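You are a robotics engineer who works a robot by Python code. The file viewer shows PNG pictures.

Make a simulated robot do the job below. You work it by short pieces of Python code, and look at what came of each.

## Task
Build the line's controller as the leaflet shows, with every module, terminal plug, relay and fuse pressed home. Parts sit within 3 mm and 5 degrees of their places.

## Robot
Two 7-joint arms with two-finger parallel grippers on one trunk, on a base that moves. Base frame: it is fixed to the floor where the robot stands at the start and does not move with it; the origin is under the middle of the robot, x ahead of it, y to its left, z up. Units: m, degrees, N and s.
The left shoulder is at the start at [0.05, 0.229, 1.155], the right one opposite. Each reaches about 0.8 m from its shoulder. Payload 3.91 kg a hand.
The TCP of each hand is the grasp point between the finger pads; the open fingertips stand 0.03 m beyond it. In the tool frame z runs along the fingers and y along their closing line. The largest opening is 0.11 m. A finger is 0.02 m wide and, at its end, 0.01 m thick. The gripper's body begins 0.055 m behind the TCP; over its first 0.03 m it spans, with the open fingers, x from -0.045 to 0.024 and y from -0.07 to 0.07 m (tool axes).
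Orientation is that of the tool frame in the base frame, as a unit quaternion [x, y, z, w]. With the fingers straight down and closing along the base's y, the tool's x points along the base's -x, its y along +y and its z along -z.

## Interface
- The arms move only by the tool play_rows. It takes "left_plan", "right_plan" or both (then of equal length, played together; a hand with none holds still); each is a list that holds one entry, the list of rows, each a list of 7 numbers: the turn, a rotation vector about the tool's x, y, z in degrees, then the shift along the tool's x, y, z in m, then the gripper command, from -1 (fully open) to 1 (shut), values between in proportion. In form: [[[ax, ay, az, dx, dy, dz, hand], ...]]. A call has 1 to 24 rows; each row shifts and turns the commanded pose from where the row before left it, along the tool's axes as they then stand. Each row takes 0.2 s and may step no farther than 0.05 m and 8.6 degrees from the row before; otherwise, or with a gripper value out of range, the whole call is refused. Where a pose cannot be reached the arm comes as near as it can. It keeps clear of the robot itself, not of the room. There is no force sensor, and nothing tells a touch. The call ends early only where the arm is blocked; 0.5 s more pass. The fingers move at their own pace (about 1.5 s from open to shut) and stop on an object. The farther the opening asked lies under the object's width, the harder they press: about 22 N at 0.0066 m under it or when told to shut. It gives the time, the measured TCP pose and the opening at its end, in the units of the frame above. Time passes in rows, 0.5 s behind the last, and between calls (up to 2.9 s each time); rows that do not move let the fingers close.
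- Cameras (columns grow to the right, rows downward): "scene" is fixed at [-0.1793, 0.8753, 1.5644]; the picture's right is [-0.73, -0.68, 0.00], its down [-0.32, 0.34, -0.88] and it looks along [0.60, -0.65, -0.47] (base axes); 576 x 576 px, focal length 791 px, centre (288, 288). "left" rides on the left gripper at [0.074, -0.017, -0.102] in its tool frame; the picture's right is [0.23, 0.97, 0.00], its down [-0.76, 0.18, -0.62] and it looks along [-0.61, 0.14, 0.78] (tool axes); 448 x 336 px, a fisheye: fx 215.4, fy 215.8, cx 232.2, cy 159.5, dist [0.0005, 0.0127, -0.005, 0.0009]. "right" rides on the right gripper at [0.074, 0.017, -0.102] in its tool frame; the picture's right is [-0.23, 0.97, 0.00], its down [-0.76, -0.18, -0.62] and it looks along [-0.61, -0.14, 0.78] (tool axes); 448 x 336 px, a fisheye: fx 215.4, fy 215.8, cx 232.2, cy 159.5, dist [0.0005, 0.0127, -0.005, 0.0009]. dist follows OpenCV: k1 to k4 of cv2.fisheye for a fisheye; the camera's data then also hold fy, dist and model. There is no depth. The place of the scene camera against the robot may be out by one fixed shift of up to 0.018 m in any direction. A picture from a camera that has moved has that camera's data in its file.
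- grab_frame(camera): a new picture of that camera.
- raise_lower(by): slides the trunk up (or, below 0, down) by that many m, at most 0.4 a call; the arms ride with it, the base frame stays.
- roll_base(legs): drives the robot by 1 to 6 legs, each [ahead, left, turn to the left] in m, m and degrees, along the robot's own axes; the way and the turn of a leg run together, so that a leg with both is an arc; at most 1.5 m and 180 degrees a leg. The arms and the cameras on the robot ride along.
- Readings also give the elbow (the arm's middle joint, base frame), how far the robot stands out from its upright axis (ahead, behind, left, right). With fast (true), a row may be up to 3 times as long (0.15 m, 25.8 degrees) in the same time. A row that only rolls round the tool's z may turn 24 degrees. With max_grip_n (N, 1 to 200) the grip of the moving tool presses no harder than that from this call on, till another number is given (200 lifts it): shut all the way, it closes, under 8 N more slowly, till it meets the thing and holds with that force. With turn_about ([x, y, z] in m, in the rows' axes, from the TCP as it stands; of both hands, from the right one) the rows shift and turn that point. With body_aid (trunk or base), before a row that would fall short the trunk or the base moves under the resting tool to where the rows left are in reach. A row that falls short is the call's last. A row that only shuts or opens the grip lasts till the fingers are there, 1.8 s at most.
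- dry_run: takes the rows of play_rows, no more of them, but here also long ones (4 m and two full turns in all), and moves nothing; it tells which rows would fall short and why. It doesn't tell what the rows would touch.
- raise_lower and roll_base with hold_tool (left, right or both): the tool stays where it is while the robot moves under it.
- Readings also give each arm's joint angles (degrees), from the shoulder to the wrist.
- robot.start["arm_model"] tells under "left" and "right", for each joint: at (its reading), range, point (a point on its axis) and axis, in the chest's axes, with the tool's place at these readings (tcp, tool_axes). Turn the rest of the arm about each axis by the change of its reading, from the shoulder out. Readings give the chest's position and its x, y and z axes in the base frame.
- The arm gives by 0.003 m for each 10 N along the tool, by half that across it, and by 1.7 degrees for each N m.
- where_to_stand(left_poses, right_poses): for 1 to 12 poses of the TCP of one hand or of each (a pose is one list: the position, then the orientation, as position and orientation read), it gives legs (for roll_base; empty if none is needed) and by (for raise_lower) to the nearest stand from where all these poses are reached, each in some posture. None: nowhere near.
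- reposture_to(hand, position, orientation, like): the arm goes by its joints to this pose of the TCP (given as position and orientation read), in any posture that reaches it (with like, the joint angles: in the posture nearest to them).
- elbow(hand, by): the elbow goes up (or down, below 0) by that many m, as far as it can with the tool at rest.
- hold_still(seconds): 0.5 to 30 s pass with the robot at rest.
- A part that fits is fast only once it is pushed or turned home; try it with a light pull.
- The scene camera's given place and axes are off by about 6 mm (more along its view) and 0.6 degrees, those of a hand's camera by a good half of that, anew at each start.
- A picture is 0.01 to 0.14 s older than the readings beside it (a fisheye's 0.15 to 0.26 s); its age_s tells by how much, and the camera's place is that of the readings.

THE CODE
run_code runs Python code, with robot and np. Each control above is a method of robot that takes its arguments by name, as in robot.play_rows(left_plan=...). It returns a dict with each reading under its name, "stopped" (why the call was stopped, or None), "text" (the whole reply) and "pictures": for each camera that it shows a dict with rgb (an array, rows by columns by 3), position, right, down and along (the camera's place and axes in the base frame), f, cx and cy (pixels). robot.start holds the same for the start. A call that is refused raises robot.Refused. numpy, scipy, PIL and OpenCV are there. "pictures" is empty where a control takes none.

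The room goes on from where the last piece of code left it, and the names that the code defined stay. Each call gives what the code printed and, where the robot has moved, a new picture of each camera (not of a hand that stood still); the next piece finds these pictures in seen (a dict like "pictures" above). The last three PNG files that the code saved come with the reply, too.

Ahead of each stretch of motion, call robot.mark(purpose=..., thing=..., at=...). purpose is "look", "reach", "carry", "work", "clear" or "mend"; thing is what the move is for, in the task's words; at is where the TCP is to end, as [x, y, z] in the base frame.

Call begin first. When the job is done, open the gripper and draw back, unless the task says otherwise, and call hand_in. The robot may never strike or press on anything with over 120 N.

Request:
begin()

```text
The code runs in /workdir/runs/start0.
time_s: 0.0
left_position: [0.3953, 0.133, 1.1562]
left_orientation: [0.0, 1.0, 0.001, 0.001]
left_grip_width: 0.1101
left_joint angles: [112.4, 37.0, -81.7, 104.3, -66.5, 105.9, -107.9]
left_elbow: [0.2891, 0.4006, 1.2549]
right_position: [0.3366, -0.5941, 1.0714]
right_orientation: [0.0, 1.0, 0.0, 0.0]
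right_grip_width: 0.1098
right_joint angles: [103.4, 8.7, 83.3, 85.1, 77.1, 95.6, 84.7]
right_elbow: [0.3466, -0.2948, 1.2298]
trunk travel left (down, up): [-0.375, 0.128]
robot x, y, heading: [-0.0026, -0.0008, -0.1]
stands out: [0.44, 0.295, 0.462, 0.664]
chest position: [-0.0009, -0.0004, 1.1558]
chest axes: [[1.0, 0.0, 0.0], [0.0, 1.0, 0.0], [0.0, 0.0, 1.0]]
at 0 s; pictures: scene, right, left
```

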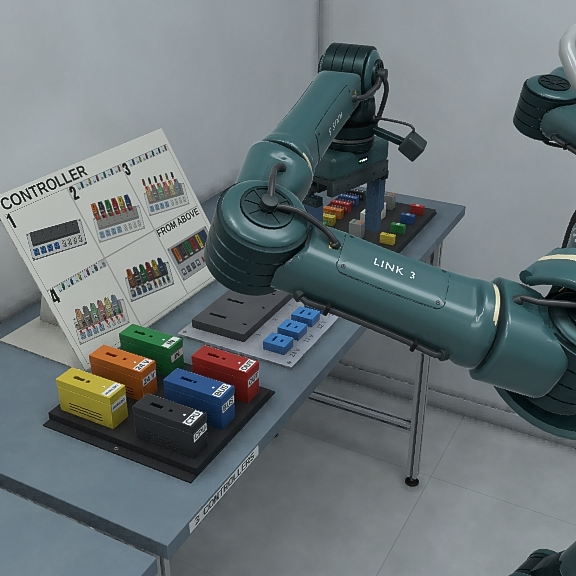

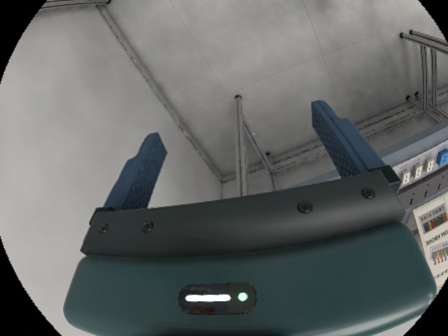

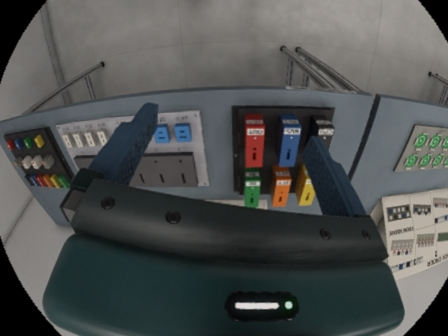

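```python
import cv2, json
from PIL import Image
S=robot.start
print(S.keys())
for k,v in S.items():
    if k not in('pictures','text'): print(k,v)
for c,p in S['pictures'].items():
    print(c,{k:(v if k!='rgb' else v.shape) for k,v in p.items()})
def crop(p,box,s,name):
    im=Image.fromarray(p['rgb'] if isinstance(p,dict) else p).crop(box)
    im=im.resize((int(im.width*s),int(im.height*s)),Image.LANCZOS); im.save(name)
crop(S['pictures']['scene'],(0,120,230,380),4.5,'a.png')
crop(S['pictures']['scene'],(30,270,350,490),3.5,'b.png')
crop(S['pictures']['left'],(0,70,448,290),3,'c.png')
```

```text
dict_keys(['stopped', 'text', 'time_s', 'left_position', 'left_orientation', 'left_grip_width', 'left_joint angles', 'left_elbow', 'right_position', 'right_orientation', 'right_grip_width', 'right_joint angles', 'right_elbow', 'trunk travel left (down, up)', 'robot x, y, heading', 'stands out', 'chest position', 'chest axes', 'pictures', 'arm_model'])
stopped None
time_s 0.0
left_position [0.3953, 0.133, 1.1562]
left_orientation [0.0, 1.0, 0.001, 0.001]
left_grip_width 0.1101
left_joint angles [112.4, 37.0, -81.7, 104.3, -66.5, 105.9, -107.9]
left_elbow [0.2891, 0.4006, 1.2549]
right_position [0.3366, -0.5941, 1.0714]
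right_orientation [0.0, 1.0, 0.0, 0.0]
right_grip_width 0.1098
right_joint angles [103.4, 8.7, 83.3, 85.1, 77.1, 95.6, 84.7]
right_elbow [0.3466, -0.2948, 1.2298]
trunk travel left (down, up) [-0.375, 0.128]
robot x, y, heading [-0.0026, -0.0008, -0.1]
stands out [0.44, 0.295, 0.462, 0.664]
chest position [-0.0009, -0.0004, 1.1558]
chest axes [[1.0, 0.0, 0.0], [0.0, 1.0, 0.0], [0.0, 0.0, 1.0]]
arm_model {'left': {'at': [112.42, 37.0, -81.66, 104.3, -66.49, 105.91, -107.94], 'range': [[-66.0, 170.0], [-23.0, 147.0], [-147.0, 147.0], [2.0, 144.0], [-164.0, 164.0], [-115.0, 115.0], [-172.0, 172.0]], 'point': [[0.05, 0.1646, 0.0], [0.05, 0.229, 0.0], [0.1187, 0.285, 0.0283], [0.2888, 0.3998, 0.1016], [0.3341, 0.3198, 0.1357], [0.3948, 0.1332, 0.1917], [0.3948, 0.1332, 0.1367]], 'axis': [[0.0, -1.0, 0.0], [-0.3813, 0.0, 0.9244], [-0.7383, -0.6019, -0.3045], [0.458, -0.1159, -0.8814], [-0.2975, 0.9143, -0.2748], [0.9509, 0.3096, 0.0008], [-0.001, 0.0004, 1.0]], 'slides': [False, False, False, False, False, False, False], 'tcp': [0.395, 0.1332, 0.0017], 'tool_axes': [[-1.0, -0.0017, -0.001], [-0.0017, 1.0, -0.0004], [0.001, -0.0004, -1.0]]}, 'right': {'at': [103.42, 8.72, 83.32, 85.14, 77.11, 95.57, 84.73], 'range': [[-66.0, 170.0], [-23.0, 147.0], [-147.0, 147.0], [2.0, 144.0], [-164.0, 164.0], [-115.0, 115.0], [-172.0, 172.0]], 'point': [[0.05, -0.1646, 0.0], [0.05, -0.229, 0.0], [0.1394, -0.2431, 0.0213], [0.3446, -0.2956, 0.0727], [0.3553, -0.3921, 0.0865], [0.3366, -0.5943, 0.1064], [0.3366, -0.5943, 0.0514]], 'axis': [[0.0, -1.0, 0.0], [0.2321, 0.0, -0.9727], [0.9614, -0.1516, 0.2294], [0.2134, -0.115, -0.9702], [-0.0914, -0.991, 0.0974], [0.9958, -0.0918, -0.0001], [-0.0001, -0.0003, -1.0]], 'slides': [False, False, False, False, False, False, False], 'tcp': [0.3366, -0.5944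, -0.0836], 'tool_axes': [[-1.0, 0.0, 0.0001], [0.0, 1.0, -0.0003], [-0.0001, -0.0003, -1.0]]}}
scene {'position': array([-0.1793,  0.8753,  1.5644]), 'right': array([-0.7345, -0.6786,  0.    ]), 'down': array([-0.3179,  0.3441, -0.8835]), 'along': array([ 0.5995, -0.6489, -0.4685]), 'f': 791.3, 'cx': 288.0, 'cy': 288.0, 'age_s': 0.021, 'rgb': (576, 576, 3)}
right {'position': array([ 0.2631, -0.5766,  1.1725]), 'right': array([ 2.269e-01,  9.739e-01, -9.000e-04]), 'down': array([ 0.7622, -0.177 ,  0.6227]), 'along': array([ 0.6063, -0.1419, -0.7824]), 'f': 215.4, 'cx': 232.2, 'cy': 159.5, 'fy': 215.8, 'dist': array([ 0.0005,  0.0127, -0.005 ,  0.0009]), 'model': 'fisheye', 'age_s': 0.177, 'rgb': (336, 448, 3)}
left {'position': array([0.3221, 0.1157, 1.2582]), 'right': array([-2.290e-01,  9.735e-01,  6.000e-04]), 'down': array([0.7615, 0.1788, 0.6231]), 'along': array([ 0.6064,  0.1431, -0.7822]), 'f': 215.4, 'cx': 232.2, 'cy': 159.5, 'fy': 215.8, 'dist': array([ 0.0005,  0.0127, -0.005 ,  0.0009]), 'model': 'fisheye', 'age_s': 0.205, 'rgb': (336, 448, 3)}
at 0 s; pictures: a.png, b.png, c.png
```

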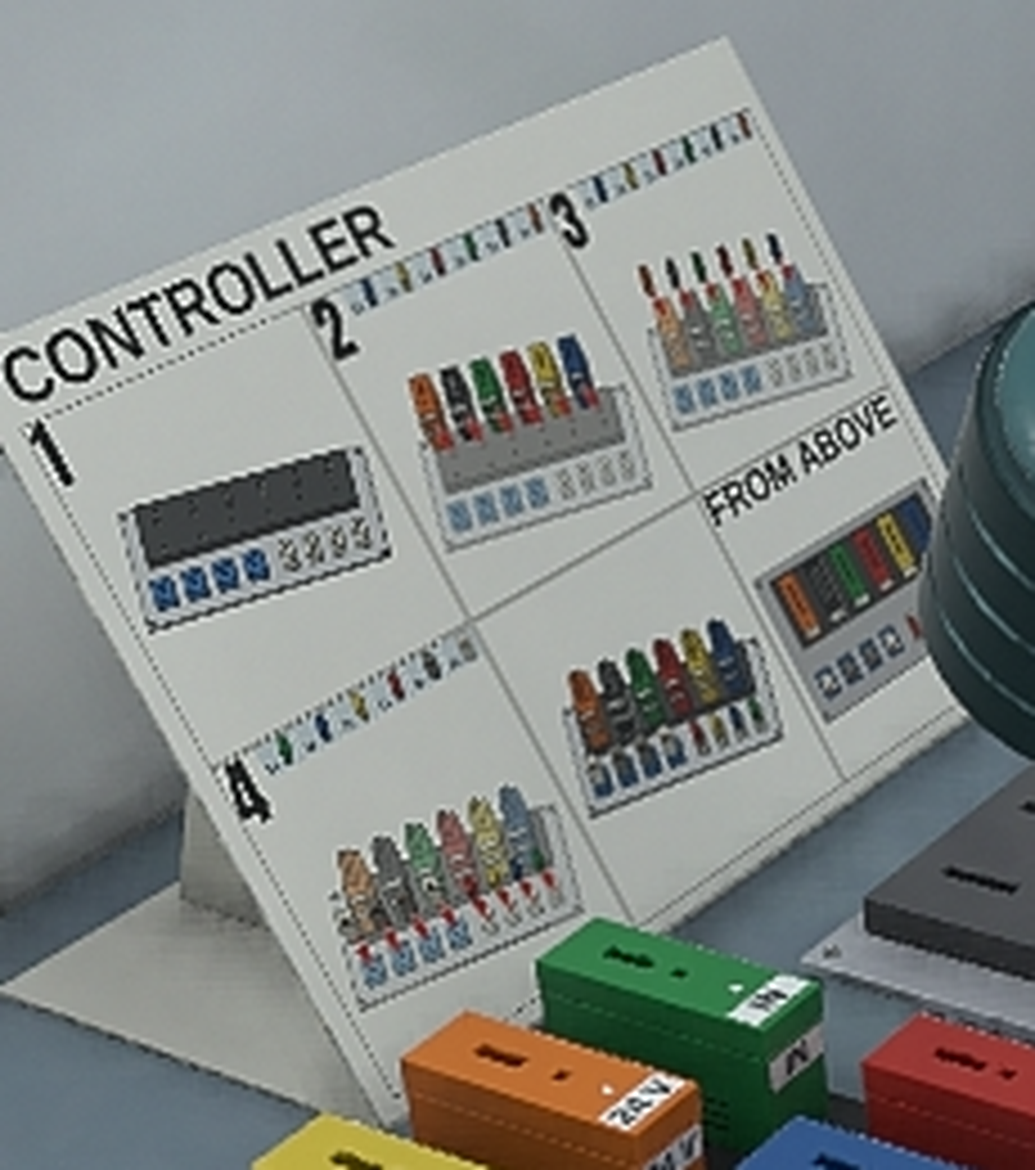

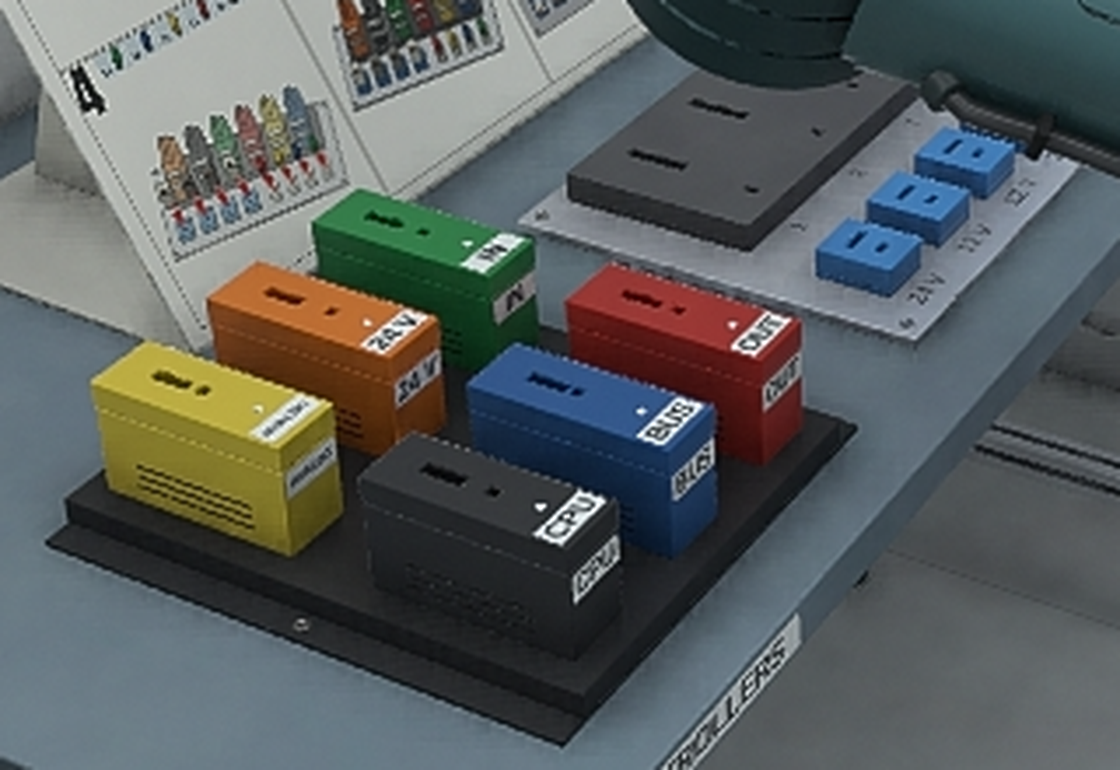

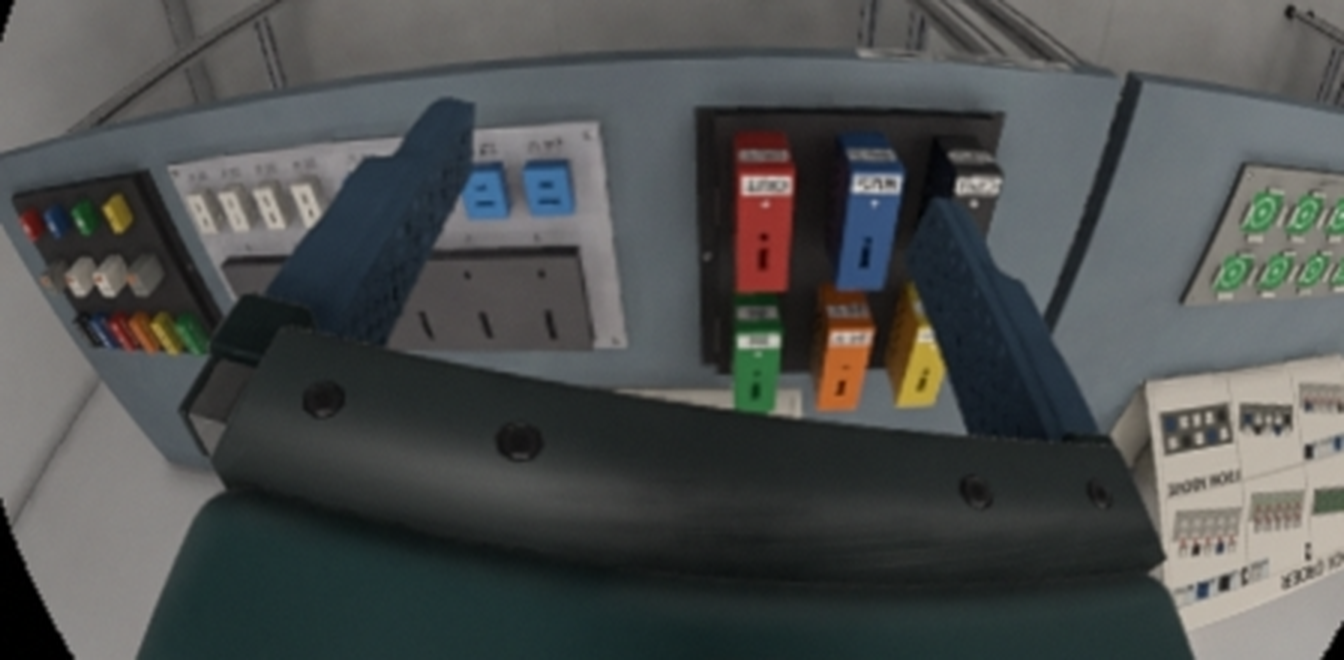

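```python
from scipy.spatial.transform import Rotation as Rot
from scipy.optimize import least_squares
def Rc(p): return np.array([p['right'],p['down'],p['along']])  # rows
def proj(p,X):
    X=np.atleast_2d(np.array(X,float)); c=(X-p['position'])@Rc(p).T
    if p.get('model')=='fisheye':
        r=np.hypot(c[:,0],c[:,1]); th=np.arctan2(r,c[:,2]); k=p['dist']
        td=th*(1+k[0]*th**2+k[1]*th**4+k[2]*th**6+k[3]*th**8)
        s=td/np.maximum(r,1e-12)
        return np.c_[p['f']*c[:,0]*s+p['cx'],p['fy']*c[:,1]*s+p['cy']]
    return np.c_[p['f']*c[:,0]/c[:,2]+p['cx'],p['f']*c[:,1]/c[:,2]+p['cy']]
def ray(p,uv):
    u,v=uv
    if p.get('model')=='fisheye':
        x=(u-p['cx'])/p['f']; y=(v-p['cy'])/p['fy']; td=np.hypot(x,y); k=p['dist']; th=td
        for i in range(20):
            th-= (th*(1+k[0]*th**2+k[1]*th**4+k[2]*th**6+k[3]*th**8)-td)/(1+3*k[0]*th**2+5*k[1]*th**4+7*k[2]*th**6+9*k[3]*th**8)
        d=np.array([x/td*np.sin(th),y/td*np.sin(th),np.cos(th)])
    else:
        d=np.array([(u-p['cx'])/p['f'],(v-p['cy'])/p['f'],1]); d/=np.linalg.norm(d)
    return Rc(p).T@d
def onz(p,uv,z):
    d=ray(p,uv); return p['position']+d*(z-p['position'][2])/d[2]
def tri(obs):
    A=np.zeros((3,3)); b=np.zeros(3)
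    for p,uv in obs:
        d=ray(p,uv); M=np.eye(3)-np.outer(d,d); A+=M; b+=M@p['position']
    X=np.linalg.solve(A,b)
    return X,[np.round(proj(p,X)[0]-uv,1) for p,uv in obs]
sc=S['pictures']['scene']; l0=S['pictures']['left']; r0=S['pictures']['right']
def b(u,v): return (30+u/3.5-.5,270+v/3.5-.5)
def c(u,v): return (u/3-.5,70+v/3-.5)
for n,pb,pc in [('plate near-left corner',b(917,340),c(598,122)),('plate far-left',b(520,217),c(627,348)),('red led',b(732,324),c(765,204)),('blue led',b(641,411),c(875,204)),('cpu led',b(540,507),c(973,204)),('green led',b(467,243),c(758,354)),('tray corner',b(857,428),c(697,107)),('tray corner2',b(565,743),c(1005,113)),('slot1',b(657,159),c(549,324)),('slot1hole',b(752,189),c(541,273))]:
    print(n,tri([(sc,pb),(l0,pc)]))
crop(sc,(290,160,470,290),6,'a.png')
crop(r0,(380,130,448,300),6,'b.png')
crop(l0,(0,100,130,210),8,'c.png')
```

```text
plate near-left corner (array([0.52657165, 0.09515388, 0.86163147]), [array([3.4, 1.9]), array([0.6, 2.9])])
plate far-left (array([0.74076492, 0.14949556, 0.85994702]), [array([2.7, 3.4]), array([0.1, 2.7])])
red led (array([0.52882414, 0.20822274, 0.92270361]), [array([3.3, 2.7]), array([0.4, 3.2])])
blue led (array([0.51095803, 0.27665923, 0.9227198 ]), [array([3.1, 2.6]), array([0.3, 2.9])])
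cpu led (array([0.49418651, 0.34391354, 0.92120666]), [array([3.2, 2.8]), array([0.3, 2.8])])
green led (array([0.6610432 , 0.24267415, 0.92093179]), [array([2.8, 3.5]), array([0.1, 3. ])])
tray corner (array([0.50315333, 0.15907123, 0.85742907]), [array([3.6, 2.1]), array([0.6, 3. ])])
tray corner2 (array([0.44713311, 0.37678621, 0.85536786]), [array([3.6, 2.5]), array([0.3, 2.5])])
slot1 (array([0.71674142, 0.07936346, 0.87217769]), [array([3. , 3.4]), array([0.1, 3.1])])
slot1hole (array([0.65959278, 0.06912731, 0.87440648]), [array([3.1, 2.9]), array([0.3, 3. ])])
at 0 s; pictures: a.png, b.png, c.png
```

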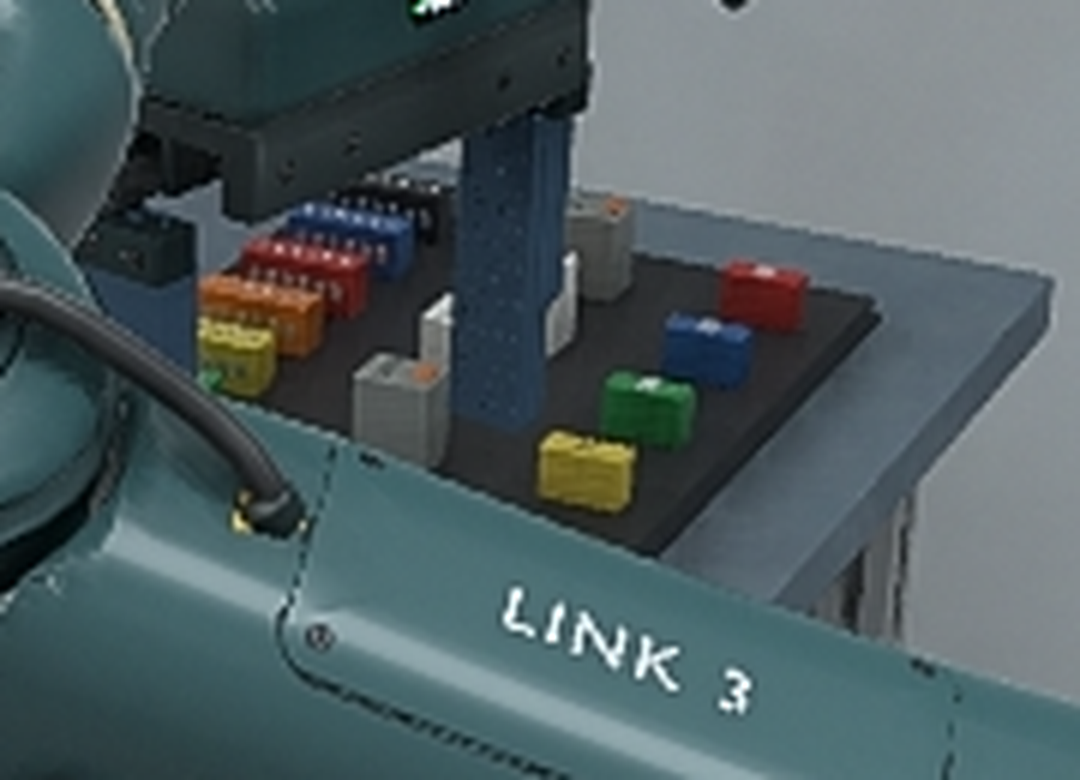

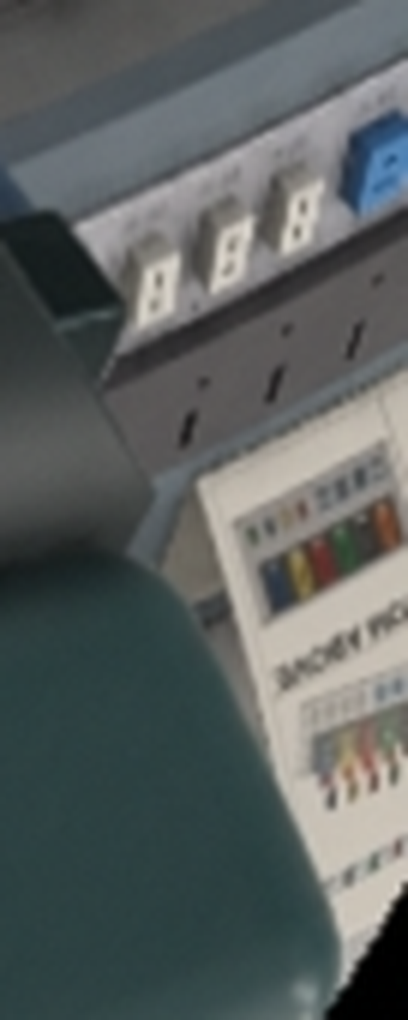

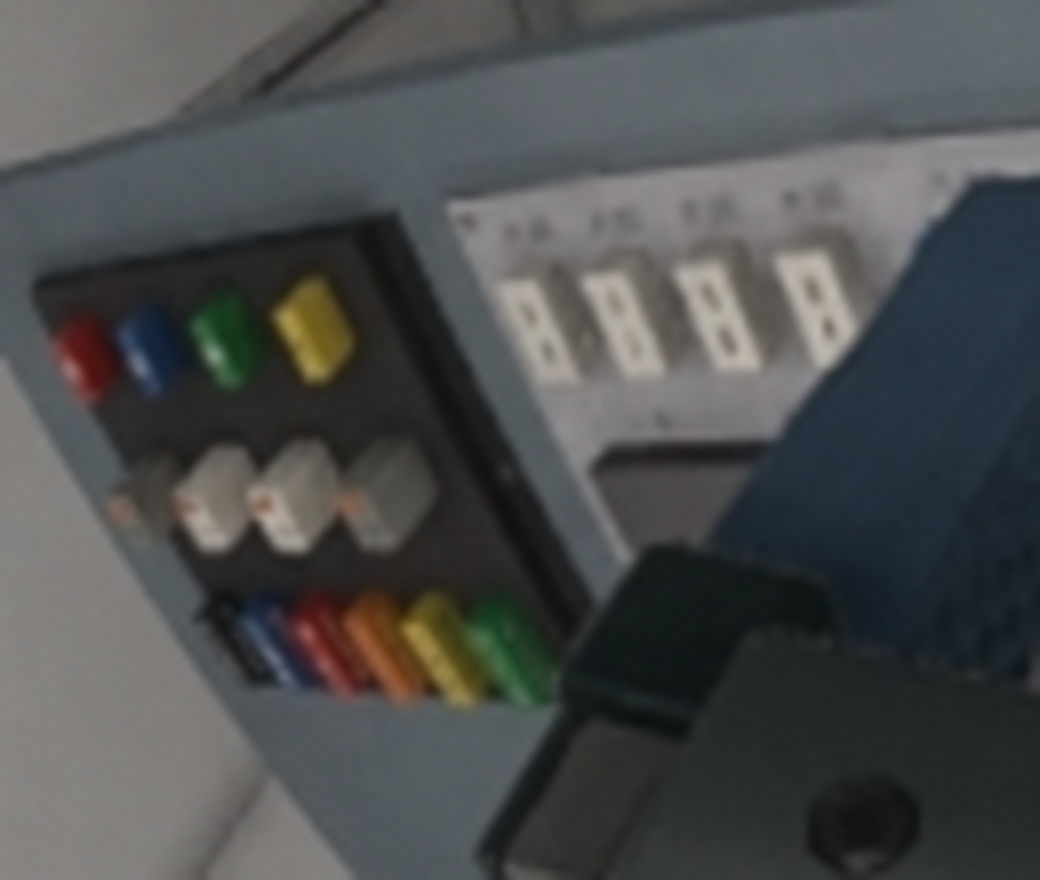

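```python
TH=np.radians(14.2)
def RT(): return Rot.from_euler('z',TH).as_matrix()
def toT(X): return np.array(X)@RT()
def toB(X): return np.array(X)@RT().T
def a(u,v): return (290+u/6-.5,160+v/6-.5)
def c8(u,v): return (u/8-.5,100+v/8-.5)
np.set_printoptions(precision=4,suppress=True,linewidth=160)
for n,pb,pc in [('red fuse',a(765,270),c8(68,355)),('blue fuse',a(708,325),c8(138,345)),('green fuse',a(648,382),c8(210,330)),('yel fuse',a(587,441),c8(293,325)),('relay4 mark',a(615,207),c8(120,510)),('relay1 mark',a(425,372),c8(352,503)),('tray corner',a(877,312),c8(37,290))]:
    X,r=tri([(sc,pb),(l0,pc)]); print(n,X,toT(X),r)
for n,pc,z in [('plate nr',c8(447,200),.86),('plug green',c8(510,650),.89),('plug black',c8(215,640),.89),('edge',c(400,85),.855),('edge',c(1100,72),.855),('edge',c(0,155),.855)]:
    print(n,toT(onz(l0,pc,z)))
def a0(u,v): return (u/4.5-.5,120+v/4.5-.5)
for n,p in [('leaf bottom',a0(395,1125)),('leaf bottom2',a0(1000,730)),('leg',(412,483))]:
    print(n,toT(onz(sc,p,.855 if n!='leg' else 0)))
def qdown(yaw): return (Rot.from_euler('z',yaw)*Rot.from_quat([0,1,0,0])).as_quat()
q=list(qdown(TH))
L=[[*toB(p),*q] for p in [(0.59,0.21,0.92),(0.73,0.21,0.92),(0.73,0.21,1.02),(0.70,-0.1,0.92),(0.70,-0.35,0.92),(0.70,-0.35,1.02)]]
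R_=[[*toB(p),*q] for p in [(0.57,-0.65,0.9),(0.73,-0.66,0.9),(0.72,-0.1,0.95),(0.72,-0.1,1.02),(0.58,-0.07,0.9)]]
r=robot.where_to_stand(left_poses=[list(map(float,x)) for x in L],right_poses=[list(map(float,x)) for x in R_]); print(r['text'])
```

```text
red fuse [ 0.6126 -0.361   0.9842] [ 0.5053 -0.5003  0.9842] [array([ 2.5, -0.6]), array([1.5, 1. ])]
blue fuse [ 0.6203 -0.3448  0.9669] [ 0.5168 -0.4864  0.9669] [array([ 3.3, -0.2]), array([1.7, 1.7])]
green fuse [ 0.6238 -0.322   0.9522] [ 0.5257 -0.4652  0.9522] [array([4.5, 0.1]), array([2.1, 2.6])]
yel fuse [ 0.6334 -0.304   0.933 ] [ 0.5395 -0.4501  0.933 ] [array([4.6, 0.7]), array([1.9, 2.9])]
relay4 mark [ 0.7119 -0.4183  0.9603] [ 0.5875 -0.5802  0.9603] [array([2.7, 1. ]), array([0.8, 1.9])]
relay1 mark [ 0.7198 -0.3251  0.9228] [ 0.618  -0.4917  0.9228] [array([3.1, 2. ]), array([0.6, 2.6])]
tray corner [ 0.6534 -0.4906  0.9169] [ 0.513  -0.6359  0.9169] [array([0.1, 0.3]), array([-0.1,  0.1])]
plate nr [ 0.5312 -0.4389  0.86  ]
plug green [ 0.7084 -0.4931  0.89  ]
plug black [ 0.7126 -0.7108  0.89  ]
edge [ 0.4914 -0.1798  0.855 ]
edge [0.4804 0.3277 0.855 ]
edge [ 0.4869 -0.7381  0.855 ]
leaf bottom [0.8293 0.1158 0.855 ]
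leaf bottom2 [ 0.8054 -0.244   0.855 ]
leg [ 0.5634 -0.8163  0.    ]
legs: [[0.375, -0.15, 0.0], [0.0, 0.0, 30.0]]
by: 0.0
at 0 s; pictures: scene
```

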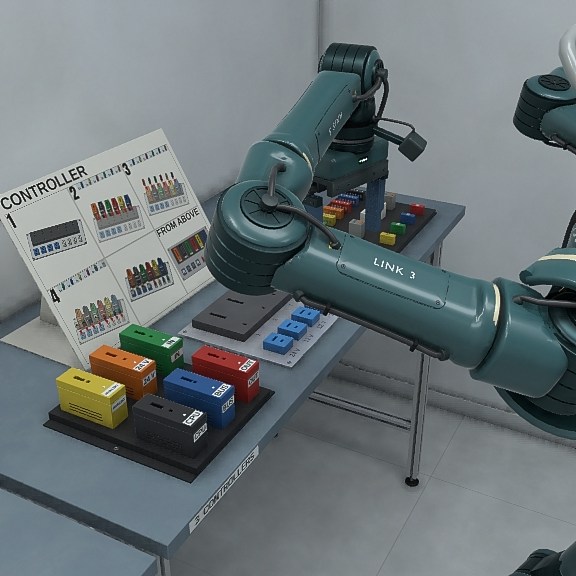

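```python
AM=S['arm_model']
def fk(h,q,all=False):
    m=AM[h]; R=np.eye(3); t=np.zeros(3); pts=[]
    for i in range(7):
        p=np.array(m['point'][i]); ax=np.array(m['axis'][i]); ax=ax/np.linalg.norm(ax)
        pts.append(R@p+t)
        Ri=Rot.from_rotvec(ax*np.radians(q[i]-m['at'][i])).as_matrix()
        t=t+R@(p-Ri@p); R=R@Ri
    P=R@np.array(m['tcp'])+t; A=R@np.array(m['tool_axes']).T
    return (P,A,pts) if all else (P,A)
def ik(h,P,A,q0=None,marg=5):
    m=AM[h]; lo=np.array(m['range'])[:,0]+marg; hi=np.array(m['range'])[:,1]-marg
    q0=np.clip(m['at'] if q0 is None else q0,lo+.01,hi-.01)
    def f(q):
        p,a_=fk(h,q); return np.r_[(p-P)*1000,Rot.from_matrix(a_@A.T).as_rotvec()*300,(q-q0)*0.005]
    s=least_squares(f,q0,bounds=(lo,hi),max_nfev=60); return s.x,np.linalg.norm(s.fun[:6])
for h in ('left','right'):
    pt=np.array(AM[h]['point']); print(h,np.linalg.norm(pt[3]-pt[1]),np.linalg.norm(pt[5]-pt[3]),np.linalg.norm(pt[5]-AM[h]['tcp']))
Adown=Rot.from_quat([0,1,0,0]).as_matrix()
LT=[(0.59,0.21,0.92),(0.73,0.21,0.92),(0.73,0.21,1.02),(0.70,-0.1,0.92),(0.70,-0.37,0.92),(0.70,-0.37,1.02)]
RTs=[(0.56,-0.70,0.9),(0.72,-0.71,0.9),(0.72,-0.1,0.95),(0.72,-0.1,1.02),(0.58,-0.07,0.9),(0.58,-0.4,0.9)]
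for (u,v) in [(0.22,-0.24),(0.26,-0.24),(0.30,-0.24)]:
  for zc in (1.156,):
    print('stand',u,v,zc)
    for h,Ps in (('left',LT),('right',RTs)):
        for p in Ps:
            qq,e=ik(h,np.array(p)-[u,v,zc],Adown); print(h,p,np.round(qq),round(e,1))
for z in (0.1,0.2,0.3,0.4): print(z,onz(sc,(508,574),z),onz(sc,(535,548),z))
```

```text
left 0.3106777108194278 0.30071509772540517 0.19000010526312874
right 0.310660602587454 0.30070147987663787 0.19000002631578766
stand 0.22 -0.24 1.156
left (0.59, 0.21, 0.92) [  93.   87. -101.  108.  -93.   82. -159.] 0.0
left (0.73, 0.21, 0.92) [  87.   62.  -94.   74.  -90.   83. -167.] 3.1
left (0.73, 0.21, 1.02) [  95.   62.  -87.   74.  -90.   97. -167.] 3.5
left (0.7, -0.1, 0.92) [  89.   35.  -97.   95.  -91.   82. -119.] 0.0
left (0.7, -0.37, 0.92) [  89.  -14.  -99.   54.  -86.   83. -113.] 0.0
left (0.7, -0.37, 1.02) [  99.  -13.  -93.   54.  -80.   91. -113.] 0.0
right (0.56, -0.7, 0.9) [ 88. -16. 100. 111.  96.  81.  84.] 0.0
right (0.72, -0.71, 0.9) [ 87.  -7.  98.  73.  90.  81. 114.] 0.0
right (0.72, -0.1, 0.95) [ 87. -18. 142.   7.  59.  86. 167.] 245.5
right (0.72, -0.1, 1.02) [ 95. -18. 142.   7.  59.  94. 167.] 252.7
right (0.58, -0.07, 0.9) [ 75. -18. 142.   7.  64.  85. 167.] 325.0
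right (0.58, -0.4, 0.9) [122. -18. 142. 119.  78.  58.  98.] 156.0
stand 0.26 -0.24 1.156
left (0.59, 0.21, 0.92) [  93.   94. -102.  115.  -94.   82. -159.] 0.0
left (0.73, 0.21, 0.92) [  91.   69.  -99.   85.  -89.   82. -164.] 0.0
left (0.73, 0.21, 1.02) [ 100.   69.  -94.   85.  -87.   96. -164.] 0.0
left (0.7, -0.1, 0.92) [  89.   38.  -98.  105.  -93.   82. -113.] 0.0
left (0.7, -0.37, 0.92) [  90.  -10.  -99.   67.  -87.   82. -103.] 0.0
left (0.7, -0.37, 1.02) [ 100.  -10.  -93.   66.  -79.   90. -104.] 0.0
right (0.56, -0.7, 0.9) [ 88. -15. 101. 118.  98.  81.  76.] 0.0
right (0.72, -0.71, 0.9) [ 87. -11.  99.  84.  92.  81. 106.] 0.0
right (0.72, -0.1, 0.95) [ 86. -18. 142.   7.  60.  88. 167.] 264.4
right (0.72, -0.1, 1.02) [ 95. -18. 142.   7.  59.  97. 167.] 271.8
right (0.58, -0.07, 0.9) [121. -18. 142. 139.  91.  78.  74.] 439.5
right (0.58, -0.4, 0.9) [126. -18. 142. 134.  87.  55.  82.] 153.9
stand 0.3 -0.24 1.156
left (0.59, 0.21, 0.92) [  93.  102. -102.  122.  -95.   83. -159.] 0.0
left (0.73, 0.21, 0.92) [  91.   76. -100.   95.  -90.   81. -161.] 0.0
left (0.73, 0.21, 1.02) [ 101.   76.  -93.   95.  -87.   97. -162.] 0.0
left (0.7, -0.1, 0.92) [  89.   41.  -98.  114.  -94.   83. -107.] 0.0
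left (0.7, -0.37, 0.92) [ 90.  -8. -98.  77. -88.  82. -95.] 0.0
left (0.7, -0.37, 1.02) [100.  -8. -92.  76. -79.  89. -96.] 0.0
right (0.56, -0.7, 0.9) [ 87. -13. 101. 125.  99.  82.  67.] 0.0
right (0.72, -0.71, 0.9) [ 88. -13.  99.  94.  93.  80.  99.] 0.0
right (0.72, -0.1, 0.95) [ 85. -18. 142.   7.  60.  91. 167.] 286.0
right (0.72, -0.1, 1.02) [ 95. -18. 142.   7.  59. 100. 167.] 293.6
right (0.58, -0.07, 0.9) [118. -18. 142. 139.  91.  78.  73.] 436.6
right (0.58, -0.4, 0.9) [126. -18. 142. 139.  89.  55.  76.] 148.8
0.1 [ 0.3419 -0.4504  0.1   ] [ 0.3336 -0.5676  0.1   ]
0.2 [ 0.3063 -0.3599  0.2   ] [ 0.2986 -0.4691  0.2   ]
0.3 [ 0.2707 -0.2693  0.3   ] [ 0.2636 -0.3705  0.3   ]
0.4 [ 0.2351 -0.1788  0.4   ] [ 0.2285 -0.272   0.4   ]
at 0 s; pictures: none, as the robot has not moved
```

```python
for p in [(430,404),(570,449),(340,378)]: print(toT(onz(sc,p,0)))
qm=[95,40,-95,100,-90,83,-110]
for p in RTs+[(0.55,-0.58,1.08)]:
    qq,e=ik('right',np.array(p)-[0.26,-0.24,1.156],Adown,qm); print(p,np.round(qq),round(e,1))
crop(sc,(280,300,576,576),3,'a.png')
```

```text
[ 0.6466 -1.2042  0.    ]
[ 0.1939 -1.1892  0.    ]
[ 0.9725 -1.199   0.    ]
(0.56, -0.7, 0.9) [  87.  100. -101.  118.  -96.   78. -161.] 0.0
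(0.72, -0.71, 0.9) [  87.   71.  -98.   84.  -90.   79. -167.] 0.3
(0.72, -0.1, 0.95) [  91.  -13.  -94.   58.  -87.   86. -108.] 0.0
(0.72, -0.1, 1.02) [  98.  -14.  -90.   57.  -82.   92. -109.] 0.0
(0.58, -0.07, 0.9) [ 86. -16. -98.  82. -93.  82. -82.] 0.0
(0.58, -0.4, 0.9) [  88.   49. -102.  132. -101.   81.  -97.] 0.0
(0.55, -0.58, 1.08) [ 108.   86.  -83.  131.  -72.  108. -132.] 0.0
at 0 s; pictures: a.png
```

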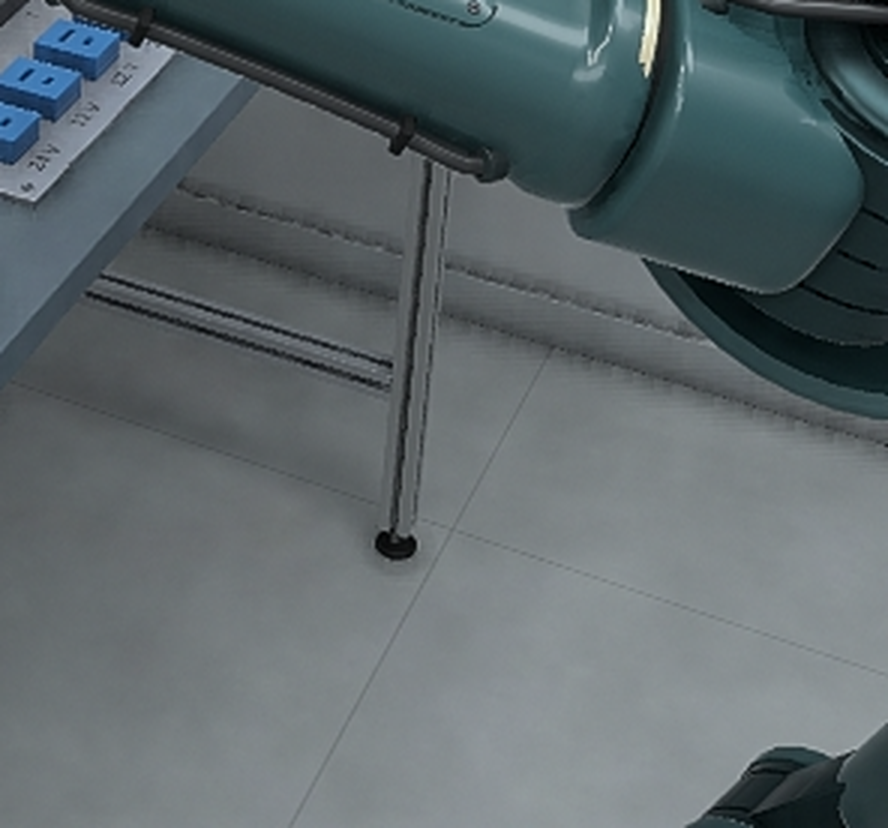

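```python
qq,e=ik('right',np.array([0.30,-0.31,1.08-1.156]),Adown,qm); print(qq,e)
robot.mark(purpose="reach",thing="terminal plugs, relays and fuses (working posture of the right arm)",at=[0.30,-0.31,1.08])
try:
    r=robot.reposture_to(hand='right',position=[0.30,-0.31,1.08],orientation=[0,1,0,0],like=[float(x) for x in qq]); print(r['text'])
except robot.Refused as ex: print('refused',ex)
```

```text
[ 108.3667   80.3532  -83.4205  131.6644  -70.7448  106.0588 -125.7672] 0.0004387881937770328
refused it found no way there; nothing moved
at 0 s; pictures: scene
```

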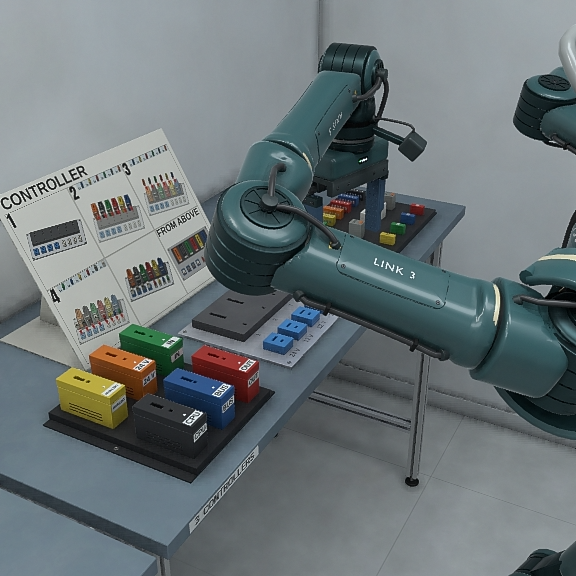

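```python
q0=np.array(S['right_joint angles'])
def pathdev(h,qa,qb):
    Pa,_=fk(h,qa); Pb,_=fk(h,qb); dv=0; sink=0
    for t in np.linspace(0,1,21):
        P,_=fk(h,qa+(qb-qa)*t); d=Pb-Pa; s=np.clip((P-Pa)@d/(d@d+1e-9),0,1)
        dv=max(dv,np.linalg.norm(P-Pa-s*d)); sink=max(sink,min(Pa[2],Pb[2])-P[2])
    return dv,sink
print(pathdev('right',q0,qq))
res=[]
for P in [(0.35,-0.3,1.08),(0.45,-0.3,1.1),(0.45,-0.3,1.2),(0.45,-0.15,1.2),(0.5,-0.3,1.3),(0.45,-0.45,1.1),(0.45,-0.45,1.25)]:
  for tilt in (0,30,60):
    A=Rot.from_euler('y',-tilt,degrees=True).as_matrix()@Adown
    for seed in ([100,50,-85,100,-80,95,-110],[60,40,-55,110,-50,100,-70],[35,25,-30,110,-25,100,-40]):
        q,e=ik('right',np.array(P)-[0,0,1.156],A,np.array(seed,float))
        if e<1: 
            dv,sk=pathdev('right',q0,q); res.append((dv,sk,P,tilt,np.round(q)))
res.sort(key=lambda x:x[0])
for x in res[:25]: print(x)
```

```text
(np.float64(0.42516728758746025), 0)
(np.float64(0.42507822443930965), 0, (0.45, -0.3, 1.2), 30, array([  91.,   59.,  -48.,  112.,  -98.,  110., -134.]))
(np.float64(0.4251114994286713), 0, (0.45, -0.15, 1.2), 30, array([ 102.,   38.,  -62.,  111.,  -98.,  110., -112.]))
(np.float64(0.4251116167793609), 0, (0.45, -0.15, 1.2), 30, array([ 102.,   38.,  -62.,  111.,  -98.,  110., -112.]))
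(np.float64(0.4281678312330727), 0, (0.35, -0.3, 1.08), 0, array([  89.,   71.,  -66.,  122.,  -77.,  110., -126.]))
(np.float64(0.4281684029718188), 0, (0.35, -0.3, 1.08), 0, array([  89.,   71.,  -66.,  122.,  -77.,  110., -126.]))
(np.float64(0.4290822292385217), 0, (0.45, -0.3, 1.2), 30, array([  92.,   60.,  -50.,  112.,  -97.,  109., -134.]))
(np.float64(0.4349883642986622), 0, (0.45, -0.45, 1.25), 30, array([ 100.,   70.,  -51.,   91.,  -97.,  110., -163.]))
(np.float64(0.4349891302599679), 0, (0.45, -0.45, 1.25), 30, array([ 100.,   70.,  -51.,   91.,  -97.,  110., -163.]))
(np.float64(0.4360637591455566), 0, (0.45, -0.15, 1.2), 60, array([ 100.,   45.,  -68.,  132., -126.,  100., -103.]))
(np.float64(0.43919703893234596), 0, (0.45, -0.3, 1.2), 60, array([  70.,   72.,  -34.,  132., -119.,   86., -129.]))
(np.float64(0.4402032065196155), 0, (0.45, -0.15, 1.2), 60, array([ 101.,   46.,  -70.,  132., -125.,   99., -103.]))
(np.float64(0.44588028694719856), 0, (0.5, -0.3, 1.3), 30, array([ 115.,   48.,  -66.,   85.,  -95.,  110., -144.]))
(np.float64(0.4458804551354576), 0, (0.5, -0.3, 1.3), 30, array([ 115.,   48.,  -66.,   85.,  -95.,  110., -144.]))
(np.float64(0.4477070788593456), 0, (0.5, -0.3, 1.3), 60, array([  96.,   59.,  -48.,  111., -116.,   93., -138.]))
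(np.float64(0.44962956830984596), 0, (0.45, -0.3, 1.1), 30, array([  70.,   65.,  -43.,  122., -107.,   99., -133.]))
(np.float64(0.4517968202311432), 0, (0.35, -0.3, 1.08), 0, array([ 104.,   72.,  -82.,  122.,  -75.,  105., -127.]))
(np.float64(0.4544013613372407), 0, (0.45, -0.3, 1.2), 60, array([  78.,   74.,  -43.,  132., -118.,   83., -128.]))
(np.float64(0.45511781887468183), 0, (0.45, -0.15, 1.2), 0, array([ 117.,   33.,  -85.,   87.,  -67.,  110., -121.]))
(np.float64(0.4551180261606214), 0, (0.45, -0.15, 1.2), 0, array([ 117.,   33.,  -85.,   87.,  -67.,  110., -121.]))
(np.float64(0.45511835757564034), 0, (0.45, -0.15, 1.2), 0, array([ 117.,   33.,  -85.,   87.,  -67.,  110., -121.]))
(np.float64(0.4574800504604198), 0, (0.45, -0.45, 1.1), 30, array([  47.,   83.,  -23.,  108.,  -98.,   87., -160.]))
(np.float64(0.45901295998022856), 0, (0.45, -0.45, 1.25), 60, array([  54.,   93.,  -17.,  112.,  -96.,   67., -157.]))
(np.float64(0.46077533602041515), 0, (0.5, -0.3, 1.3), 60, array([ 101.,   61.,  -54.,  111., -114.,   90., -137.]))
(np.float64(0.46258696738497085), 0, (0.45, -0.15, 1.2), 60, array([ 112.,   48.,  -81.,  132., -122.,   92.,  -98.]))
(np.float64(0.46567976145830675), 0, (0.45, -0.3, 1.1), 30, array([  76.,   68.,  -52.,  122., -104.,   96., -132.]))
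at 0 s; pictures: none, as the robot has not moved
```

```python
qf,e=ik('right',np.array([0.29,-0.31,1.06-1.156]),Adown,qm)
res=[]
for P in [(0.42,-0.3,1.1),(0.48,-0.3,1.1),(0.45,-0.15,1.1),(0.45,-0.05,1.1),(0.42,-0.2,1.05),(0.45,-0.4,1.1),(0.45,-0.2,1.15)]:
  for tilt in (35,50):
    A=Rot.from_euler('y',-tilt,degrees=True).as_matrix()@Adown
    for seed in ([60,40,-55,110,-50,100,-70],[35,25,-30,110,-25,100,-40],[30,10,-10,110,-10,100,-10],[30,0,10,110,10,100,10]):
        q,e=ik('right',np.array(P)-[0,0,1.156],A,np.array(seed,float))
        if e<1: 
            d1=pathdev('right',q0,q); d2=pathdev('right',q,qf); res.append((round(max(d1[0],d2[0]),3),np.round(d1,3),np.round(d2,3),P,tilt,np.round(q)))
res.sort(key=lambda x:x[0])
for x in res[:20]: print(x)
```

```text
(np.float64(0.411), array([0.032, 0.003]), array([0.411, 0.   ]), (0.45, -0.4, 1.1), 50, array([140., -18., 124., 126., 111.,  63.,  67.]))
(np.float64(0.432), array([0.432, 0.   ]), array([0.02, 0.  ]), (0.45, -0.2, 1.15), 35, array([  88.,   49.,  -56.,  123., -108.,  106., -116.]))
(np.float64(0.436), array([0.436, 0.   ]), array([0.007, 0.   ]), (0.42, -0.3, 1.1), 35, array([  62.,   71.,  -35.,  131., -107.,   96., -130.]))
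(np.float64(0.437), array([0.437, 0.   ]), array([0.028, 0.   ]), (0.45, -0.4, 1.1), 35, array([  40.,   77.,  -13.,  117., -105.,   88., -151.]))
(np.float64(0.44), array([0.44, 0.  ]), array([0.02, 0.  ]), (0.45, -0.2, 1.15), 35, array([  91.,   50.,  -59.,  123., -107.,  104., -116.]))
(np.float64(0.441), array([0.441, 0.   ]), array([0.02, 0.  ]), (0.45, -0.2, 1.15), 35, array([  91.,   50.,  -59.,  123., -106.,  104., -115.]))
(np.float64(0.445), array([0.445, 0.   ]), array([0.007, 0.   ]), (0.42, -0.3, 1.1), 35, array([  66.,   72.,  -40.,  131., -107.,   94., -129.]))
(np.float64(0.445), array([0.445, 0.   ]), array([0.024, 0.   ]), (0.45, -0.2, 1.15), 50, array([  87.,   54.,  -60.,  133., -121.,   97., -112.]))
(np.float64(0.447), array([0.447, 0.   ]), array([0.028, 0.   ]), (0.45, -0.15, 1.1), 35, array([  86.,   43.,  -65.,  125., -115.,  103., -107.]))
(np.float64(0.45), array([0.45, 0.  ]), array([0.025, 0.   ]), (0.45, -0.2, 1.15), 50, array([  90.,   55.,  -62.,  133., -120.,   96., -111.]))
(np.float64(0.451), array([0.451, 0.   ]), array([0.047, 0.   ]), (0.45, -0.05, 1.1), 35, array([  94.,   25.,  -74.,  116., -115.,  103.,  -95.]))
(np.float64(0.452), array([0.452, 0.   ]), array([0.027, 0.   ]), (0.45, -0.15, 1.1), 35, array([  88.,   43.,  -67.,  125., -114.,  101., -106.]))
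(np.float64(0.453), array([0.453, 0.   ]), array([0.006, 0.   ]), (0.48, -0.3, 1.1), 35, array([  66.,   62.,  -40.,  119., -114.,   96., -136.]))
(np.float64(0.453), array([0.453, 0.   ]), array([0.027, 0.   ]), (0.45, -0.15, 1.1), 35, array([  88.,   44.,  -67.,  125., -114.,  101., -106.]))
(np.float64(0.453), array([0.453, 0.   ]), array([0.019, 0.002]), (0.42, -0.2, 1.05), 35, array([  76.,   56.,  -63.,  136., -119.,   97., -109.]))
(np.float64(0.454), array([0.454, 0.   ]), array([0.052, 0.   ]), (0.45, -0.05, 1.1), 50, array([  96.,   26.,  -81.,  125., -130.,  101.,  -88.]))
(np.float64(0.454), array([0.454, 0.   ]), array([0.025, 0.   ]), (0.45, -0.2, 1.15), 50, array([  91.,   56.,  -64.,  133., -120.,   95., -110.]))
(np.float64(0.456), array([0.456, 0.   ]), array([0.047, 0.   ]), (0.45, -0.05, 1.1), 35, array([  95.,   25.,  -76.,  116., -114.,  102.,  -95.]))
(np.float64(0.456), array([0.456, 0.   ]), array([0.047, 0.   ]), (0.45, -0.05, 1.1), 35, array([  95.,   25.,  -76.,  116., -114.,  102.,  -95.]))
(np.float64(0.457), array([0.457, 0.   ]), array([0.007, 0.   ]), (0.42, -0.3, 1.1), 35, array([  72.,   74.,  -47.,  131., -105.,   91., -128.]))
at 0 s; pictures: none, as the robot has not moved
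```

```python
qm2=np.array([95,50,-95,110,90,-85,70.])
res=[]
for P in [(0.29,-0.31,1.06),(0.42,-0.3,1.1),(0.48,-0.3,1.1),(0.45,-0.15,1.1),(0.45,-0.4,1.1),(0.45,-0.2,1.25),(0.55,-0.3,1.3),(0.35,-0.2,1.3)]:
  for tilt in (0,35,60,90):
    A=Rot.from_euler('y',-tilt,degrees=True).as_matrix()@Adown
    for seed in (qm2,[60,40,-55,110,60,-80,70],[35,25,-30,110,40,-60,70],[30,10,-10,110,20,-40,70]):
        q,e=ik('right',np.array(P)-[0,0,1.156],A,np.array(seed,float))
        if e<1: 
            d1=pathdev('right',q0,q); res.append((round(d1[0],3),np.round(d1[1],3),P,tilt,np.round(q)))
res.sort(key=lambda x:x[0])
for x in res[:25]: print(x)
for p in RTs+[(0.55,-0.58,1.08)]:
    qq,e=ik('right',np.array(p)-[0.27,-0.25,1.156],Adown,qm2); print(p,np.round(qq),round(e,1))
```

```text
(np.float64(0.343), np.float64(0.015), (0.45, -0.4, 1.1), 90, array([-16.,  45.,  30., 134.,  31., -36.,  23.]))
(np.float64(0.35), np.float64(0.016), (0.45, -0.4, 1.1), 90, array([-19.,  48.,  30., 134.,  29., -34.,  28.]))
(np.float64(0.395), np.float64(0.0), (0.48, -0.3, 1.1), 90, array([  4.,  44.,   0., 138.,   4., -51.,  42.]))
(np.float64(0.395), np.float64(0.007), (0.45, -0.4, 1.1), 60, array([  8.,  53.,  25., 130.,  51., -81.,  19.]))
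(np.float64(0.395), np.float64(0.007), (0.45, -0.4, 1.1), 60, array([  8.,  53.,  25., 130.,  51., -81.,  19.]))
(np.float64(0.409), np.int64(0), (0.48, -0.3, 1.1), 90, array([  4.,  49.,  -2., 138.,   1., -50.,  48.]))
(np.float64(0.468), np.int64(0), (0.55, -0.3, 1.3), 90, array([ 59.,  44., -16., 118.,  27., -73.,  31.]))
(np.float64(0.476), np.int64(0), (0.45, -0.4, 1.1), 35, array([  35.,   64.,   -0.,  117.,   67., -101.,   25.]))
(np.float64(0.481), np.int64(0), (0.48, -0.3, 1.1), 60, array([ 31.,  56., -11., 134.,  39., -84.,  41.]))
(np.float64(0.489), np.int64(0), (0.55, -0.3, 1.3), 60, array([  79.,   37.,  -21.,  101.,   42., -104.,   24.]))
(np.float64(0.489), np.int64(0), (0.55, -0.3, 1.3), 90, array([ 62.,  50., -22., 118.,  28., -70.,  37.]))
(np.float64(0.498), np.int64(0), (0.48, -0.3, 1.1), 60, array([ 34.,  61., -15., 134.,  40., -81.,  45.]))
(np.float64(0.505), np.int64(0), (0.45, -0.4, 1.1), 35, array([ 37.,  74.,  -8., 117.,  73., -92.,  28.]))
(np.float64(0.511), np.int64(0), (0.55, -0.3, 1.3), 60, array([  83.,   43.,  -29.,  101.,   48., -100.,   29.]))
(np.float64(0.519), np.int64(0), (0.42, -0.3, 1.1), 35, array([  48.,   58.,  -16.,  131.,   65., -109.,   45.]))
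(np.float64(0.524), np.int64(0), (0.45, -0.15, 1.1), 60, array([  53.,   32.,  -42.,  139.,   19., -110.,   55.]))
(np.float64(0.536), np.int64(0), (0.42, -0.3, 1.1), 35, array([  51.,   63.,  -21.,  131.,   68., -105.,   47.]))
(np.float64(0.54), np.int64(0), (0.55, -0.3, 1.3), 90, array([ 74.,  61., -41., 118.,  31., -63.,  50.]))
(np.float64(0.542), np.float64(0.0), (0.29, -0.31, 1.06), 0, array([ -5., 107.,  21., 135., 113., -88.,  49.]))
(np.float64(0.542), np.int64(0), (0.45, -0.15, 1.1), 60, array([  58.,   36.,  -47.,  139.,   23., -108.,   61.]))
(np.float64(0.542), np.int64(0), (0.55, -0.3, 1.3), 60, array([ 89.,  49., -40., 101.,  55., -93.,  34.]))
(np.float64(0.547), np.int64(0), (0.48, -0.3, 1.1), 35, array([  59.,   57.,  -31.,  119.,   63., -101.,   42.]))
(np.float64(0.547), np.int64(0), (0.55, -0.3, 1.3), 35, array([ 104.,   41.,  -51.,   79.,   69., -110.,   29.]))
(np.float64(0.547), np.int64(0), (0.55, -0.3, 1.3), 35, array([ 104.,   41.,  -51.,   79.,   69., -110.,   29.]))
(np.float64(0.547), np.int64(0), (0.55, -0.3, 1.3), 35, array([ 104.,   41.,  -51.,   79.,   69., -110.,   29.]))
(0.56, -0.7, 0.9) [  87.  101. -101.  122.   83.  -78.   21.] 0.0
(0.72, -0.71, 0.9) [  88.   73. -100.   88.   90.  -79.   15.] 0.0
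(0.72, -0.1, 0.95) [ 90. -15. -94.  59.  92. -87.  73.] 0.0
(0.72, -0.1, 1.02) [ 98. -15. -90.  58.  97. -92.  73.] 0.0
(0.58, -0.07, 0.9) [ 83. -17. -97.  81.  85. -84.  99.] 0.0
(0.58, -0.4, 0.9) [  86.   48. -101.  133.   79.  -82.   87.] 0.0
(0.55, -0.58, 1.08) [ 109.   86.  -82.  134.  110. -108.   51.] 0.0
at 0 s; pictures: none, as the robot has not moved
```

```python
qf2,e=ik('right',np.array([0.31,-0.31,1.06-1.156]),Adown,qm2); print(qf2,e)
robot.mark(purpose="reach",thing="terminal plugs, relays and fuses (working posture of the right arm)",at=[0.31,-0.31,1.06])
try:
    r=robot.reposture_to(hand='right',position=[0.31,-0.31,1.06],orientation=[0,1,0,0],like=[float(x) for x in qf2]); print(r['text'])
except robot.Refused as ex:
    print('refused',ex)
    from scipy.optimize import minimize
    lo=np.array(AM['right']['range'])[:,0]+6; hi=np.array(AM['right']['range'])[:,1]-6
    def cost(q):
        d1=pathdev('right',q0,q); d2=pathdev('right',q,qf2); P,A=fk('right',q); P=P+[0,0,1.156]
        return max(d1[0],d2[0])+3*max(0,d1[1]-.02)+3*max(0,d2[1]-.02)+2*max(0,1.0-P[2])+0.0001*np.linalg.norm(q-(q0+qf2)/2)
    for s in ([30,30,0,100,70,0,70],[60,40,0,60,80,0,70],[20,60,30,120,40,-20,50]):
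        o=minimize(cost,np.array(s,float),method='Powell',bounds=list(zip(lo,hi)),options=dict(maxfev=1200))
        P,A=fk('right',o.x); print(np.round(o.x),o.fun,P+[0,0,1.156],A[:,2],pathdev('right',q0,o.x),pathdev('right',o.x,qf2))
```

```text
[ 105.8582   80.1355  -85.6783  131.2986  105.492  -103.0184   53.039 ] 0.0003432048681543555
refused it found no way there; nothing moved
[ 90. -17.  -3. 100.  17.   0.  68.] 0.2404603040064483 [ 0.2741 -0.1279  1.6614] [-0.1852  0.0065  0.9827] (np.float64(0.2306887288691533), 0) (np.float64(0.2306873862883029), 0)
[91. 40.  0. 60. 80. -0. 69.] 0.24409630569124538 [ 0.481  -0.5968  1.5978] [ 0.368  -0.3214  0.8725] (np.float64(0.23892767654431857), 0) (np.float64(0.2389276765463757), 0)
[ 82.  60.  30. 120.  40. -20.  69.] 0.28210649946510513 [ 0.0008 -0.4418  1.5936] [-0.2407  0.0693  0.9681] (np.float64(0.275219254207964), 0) (np.float64(0.27521924674808945), 0)
at 0 s; pictures: scene
```

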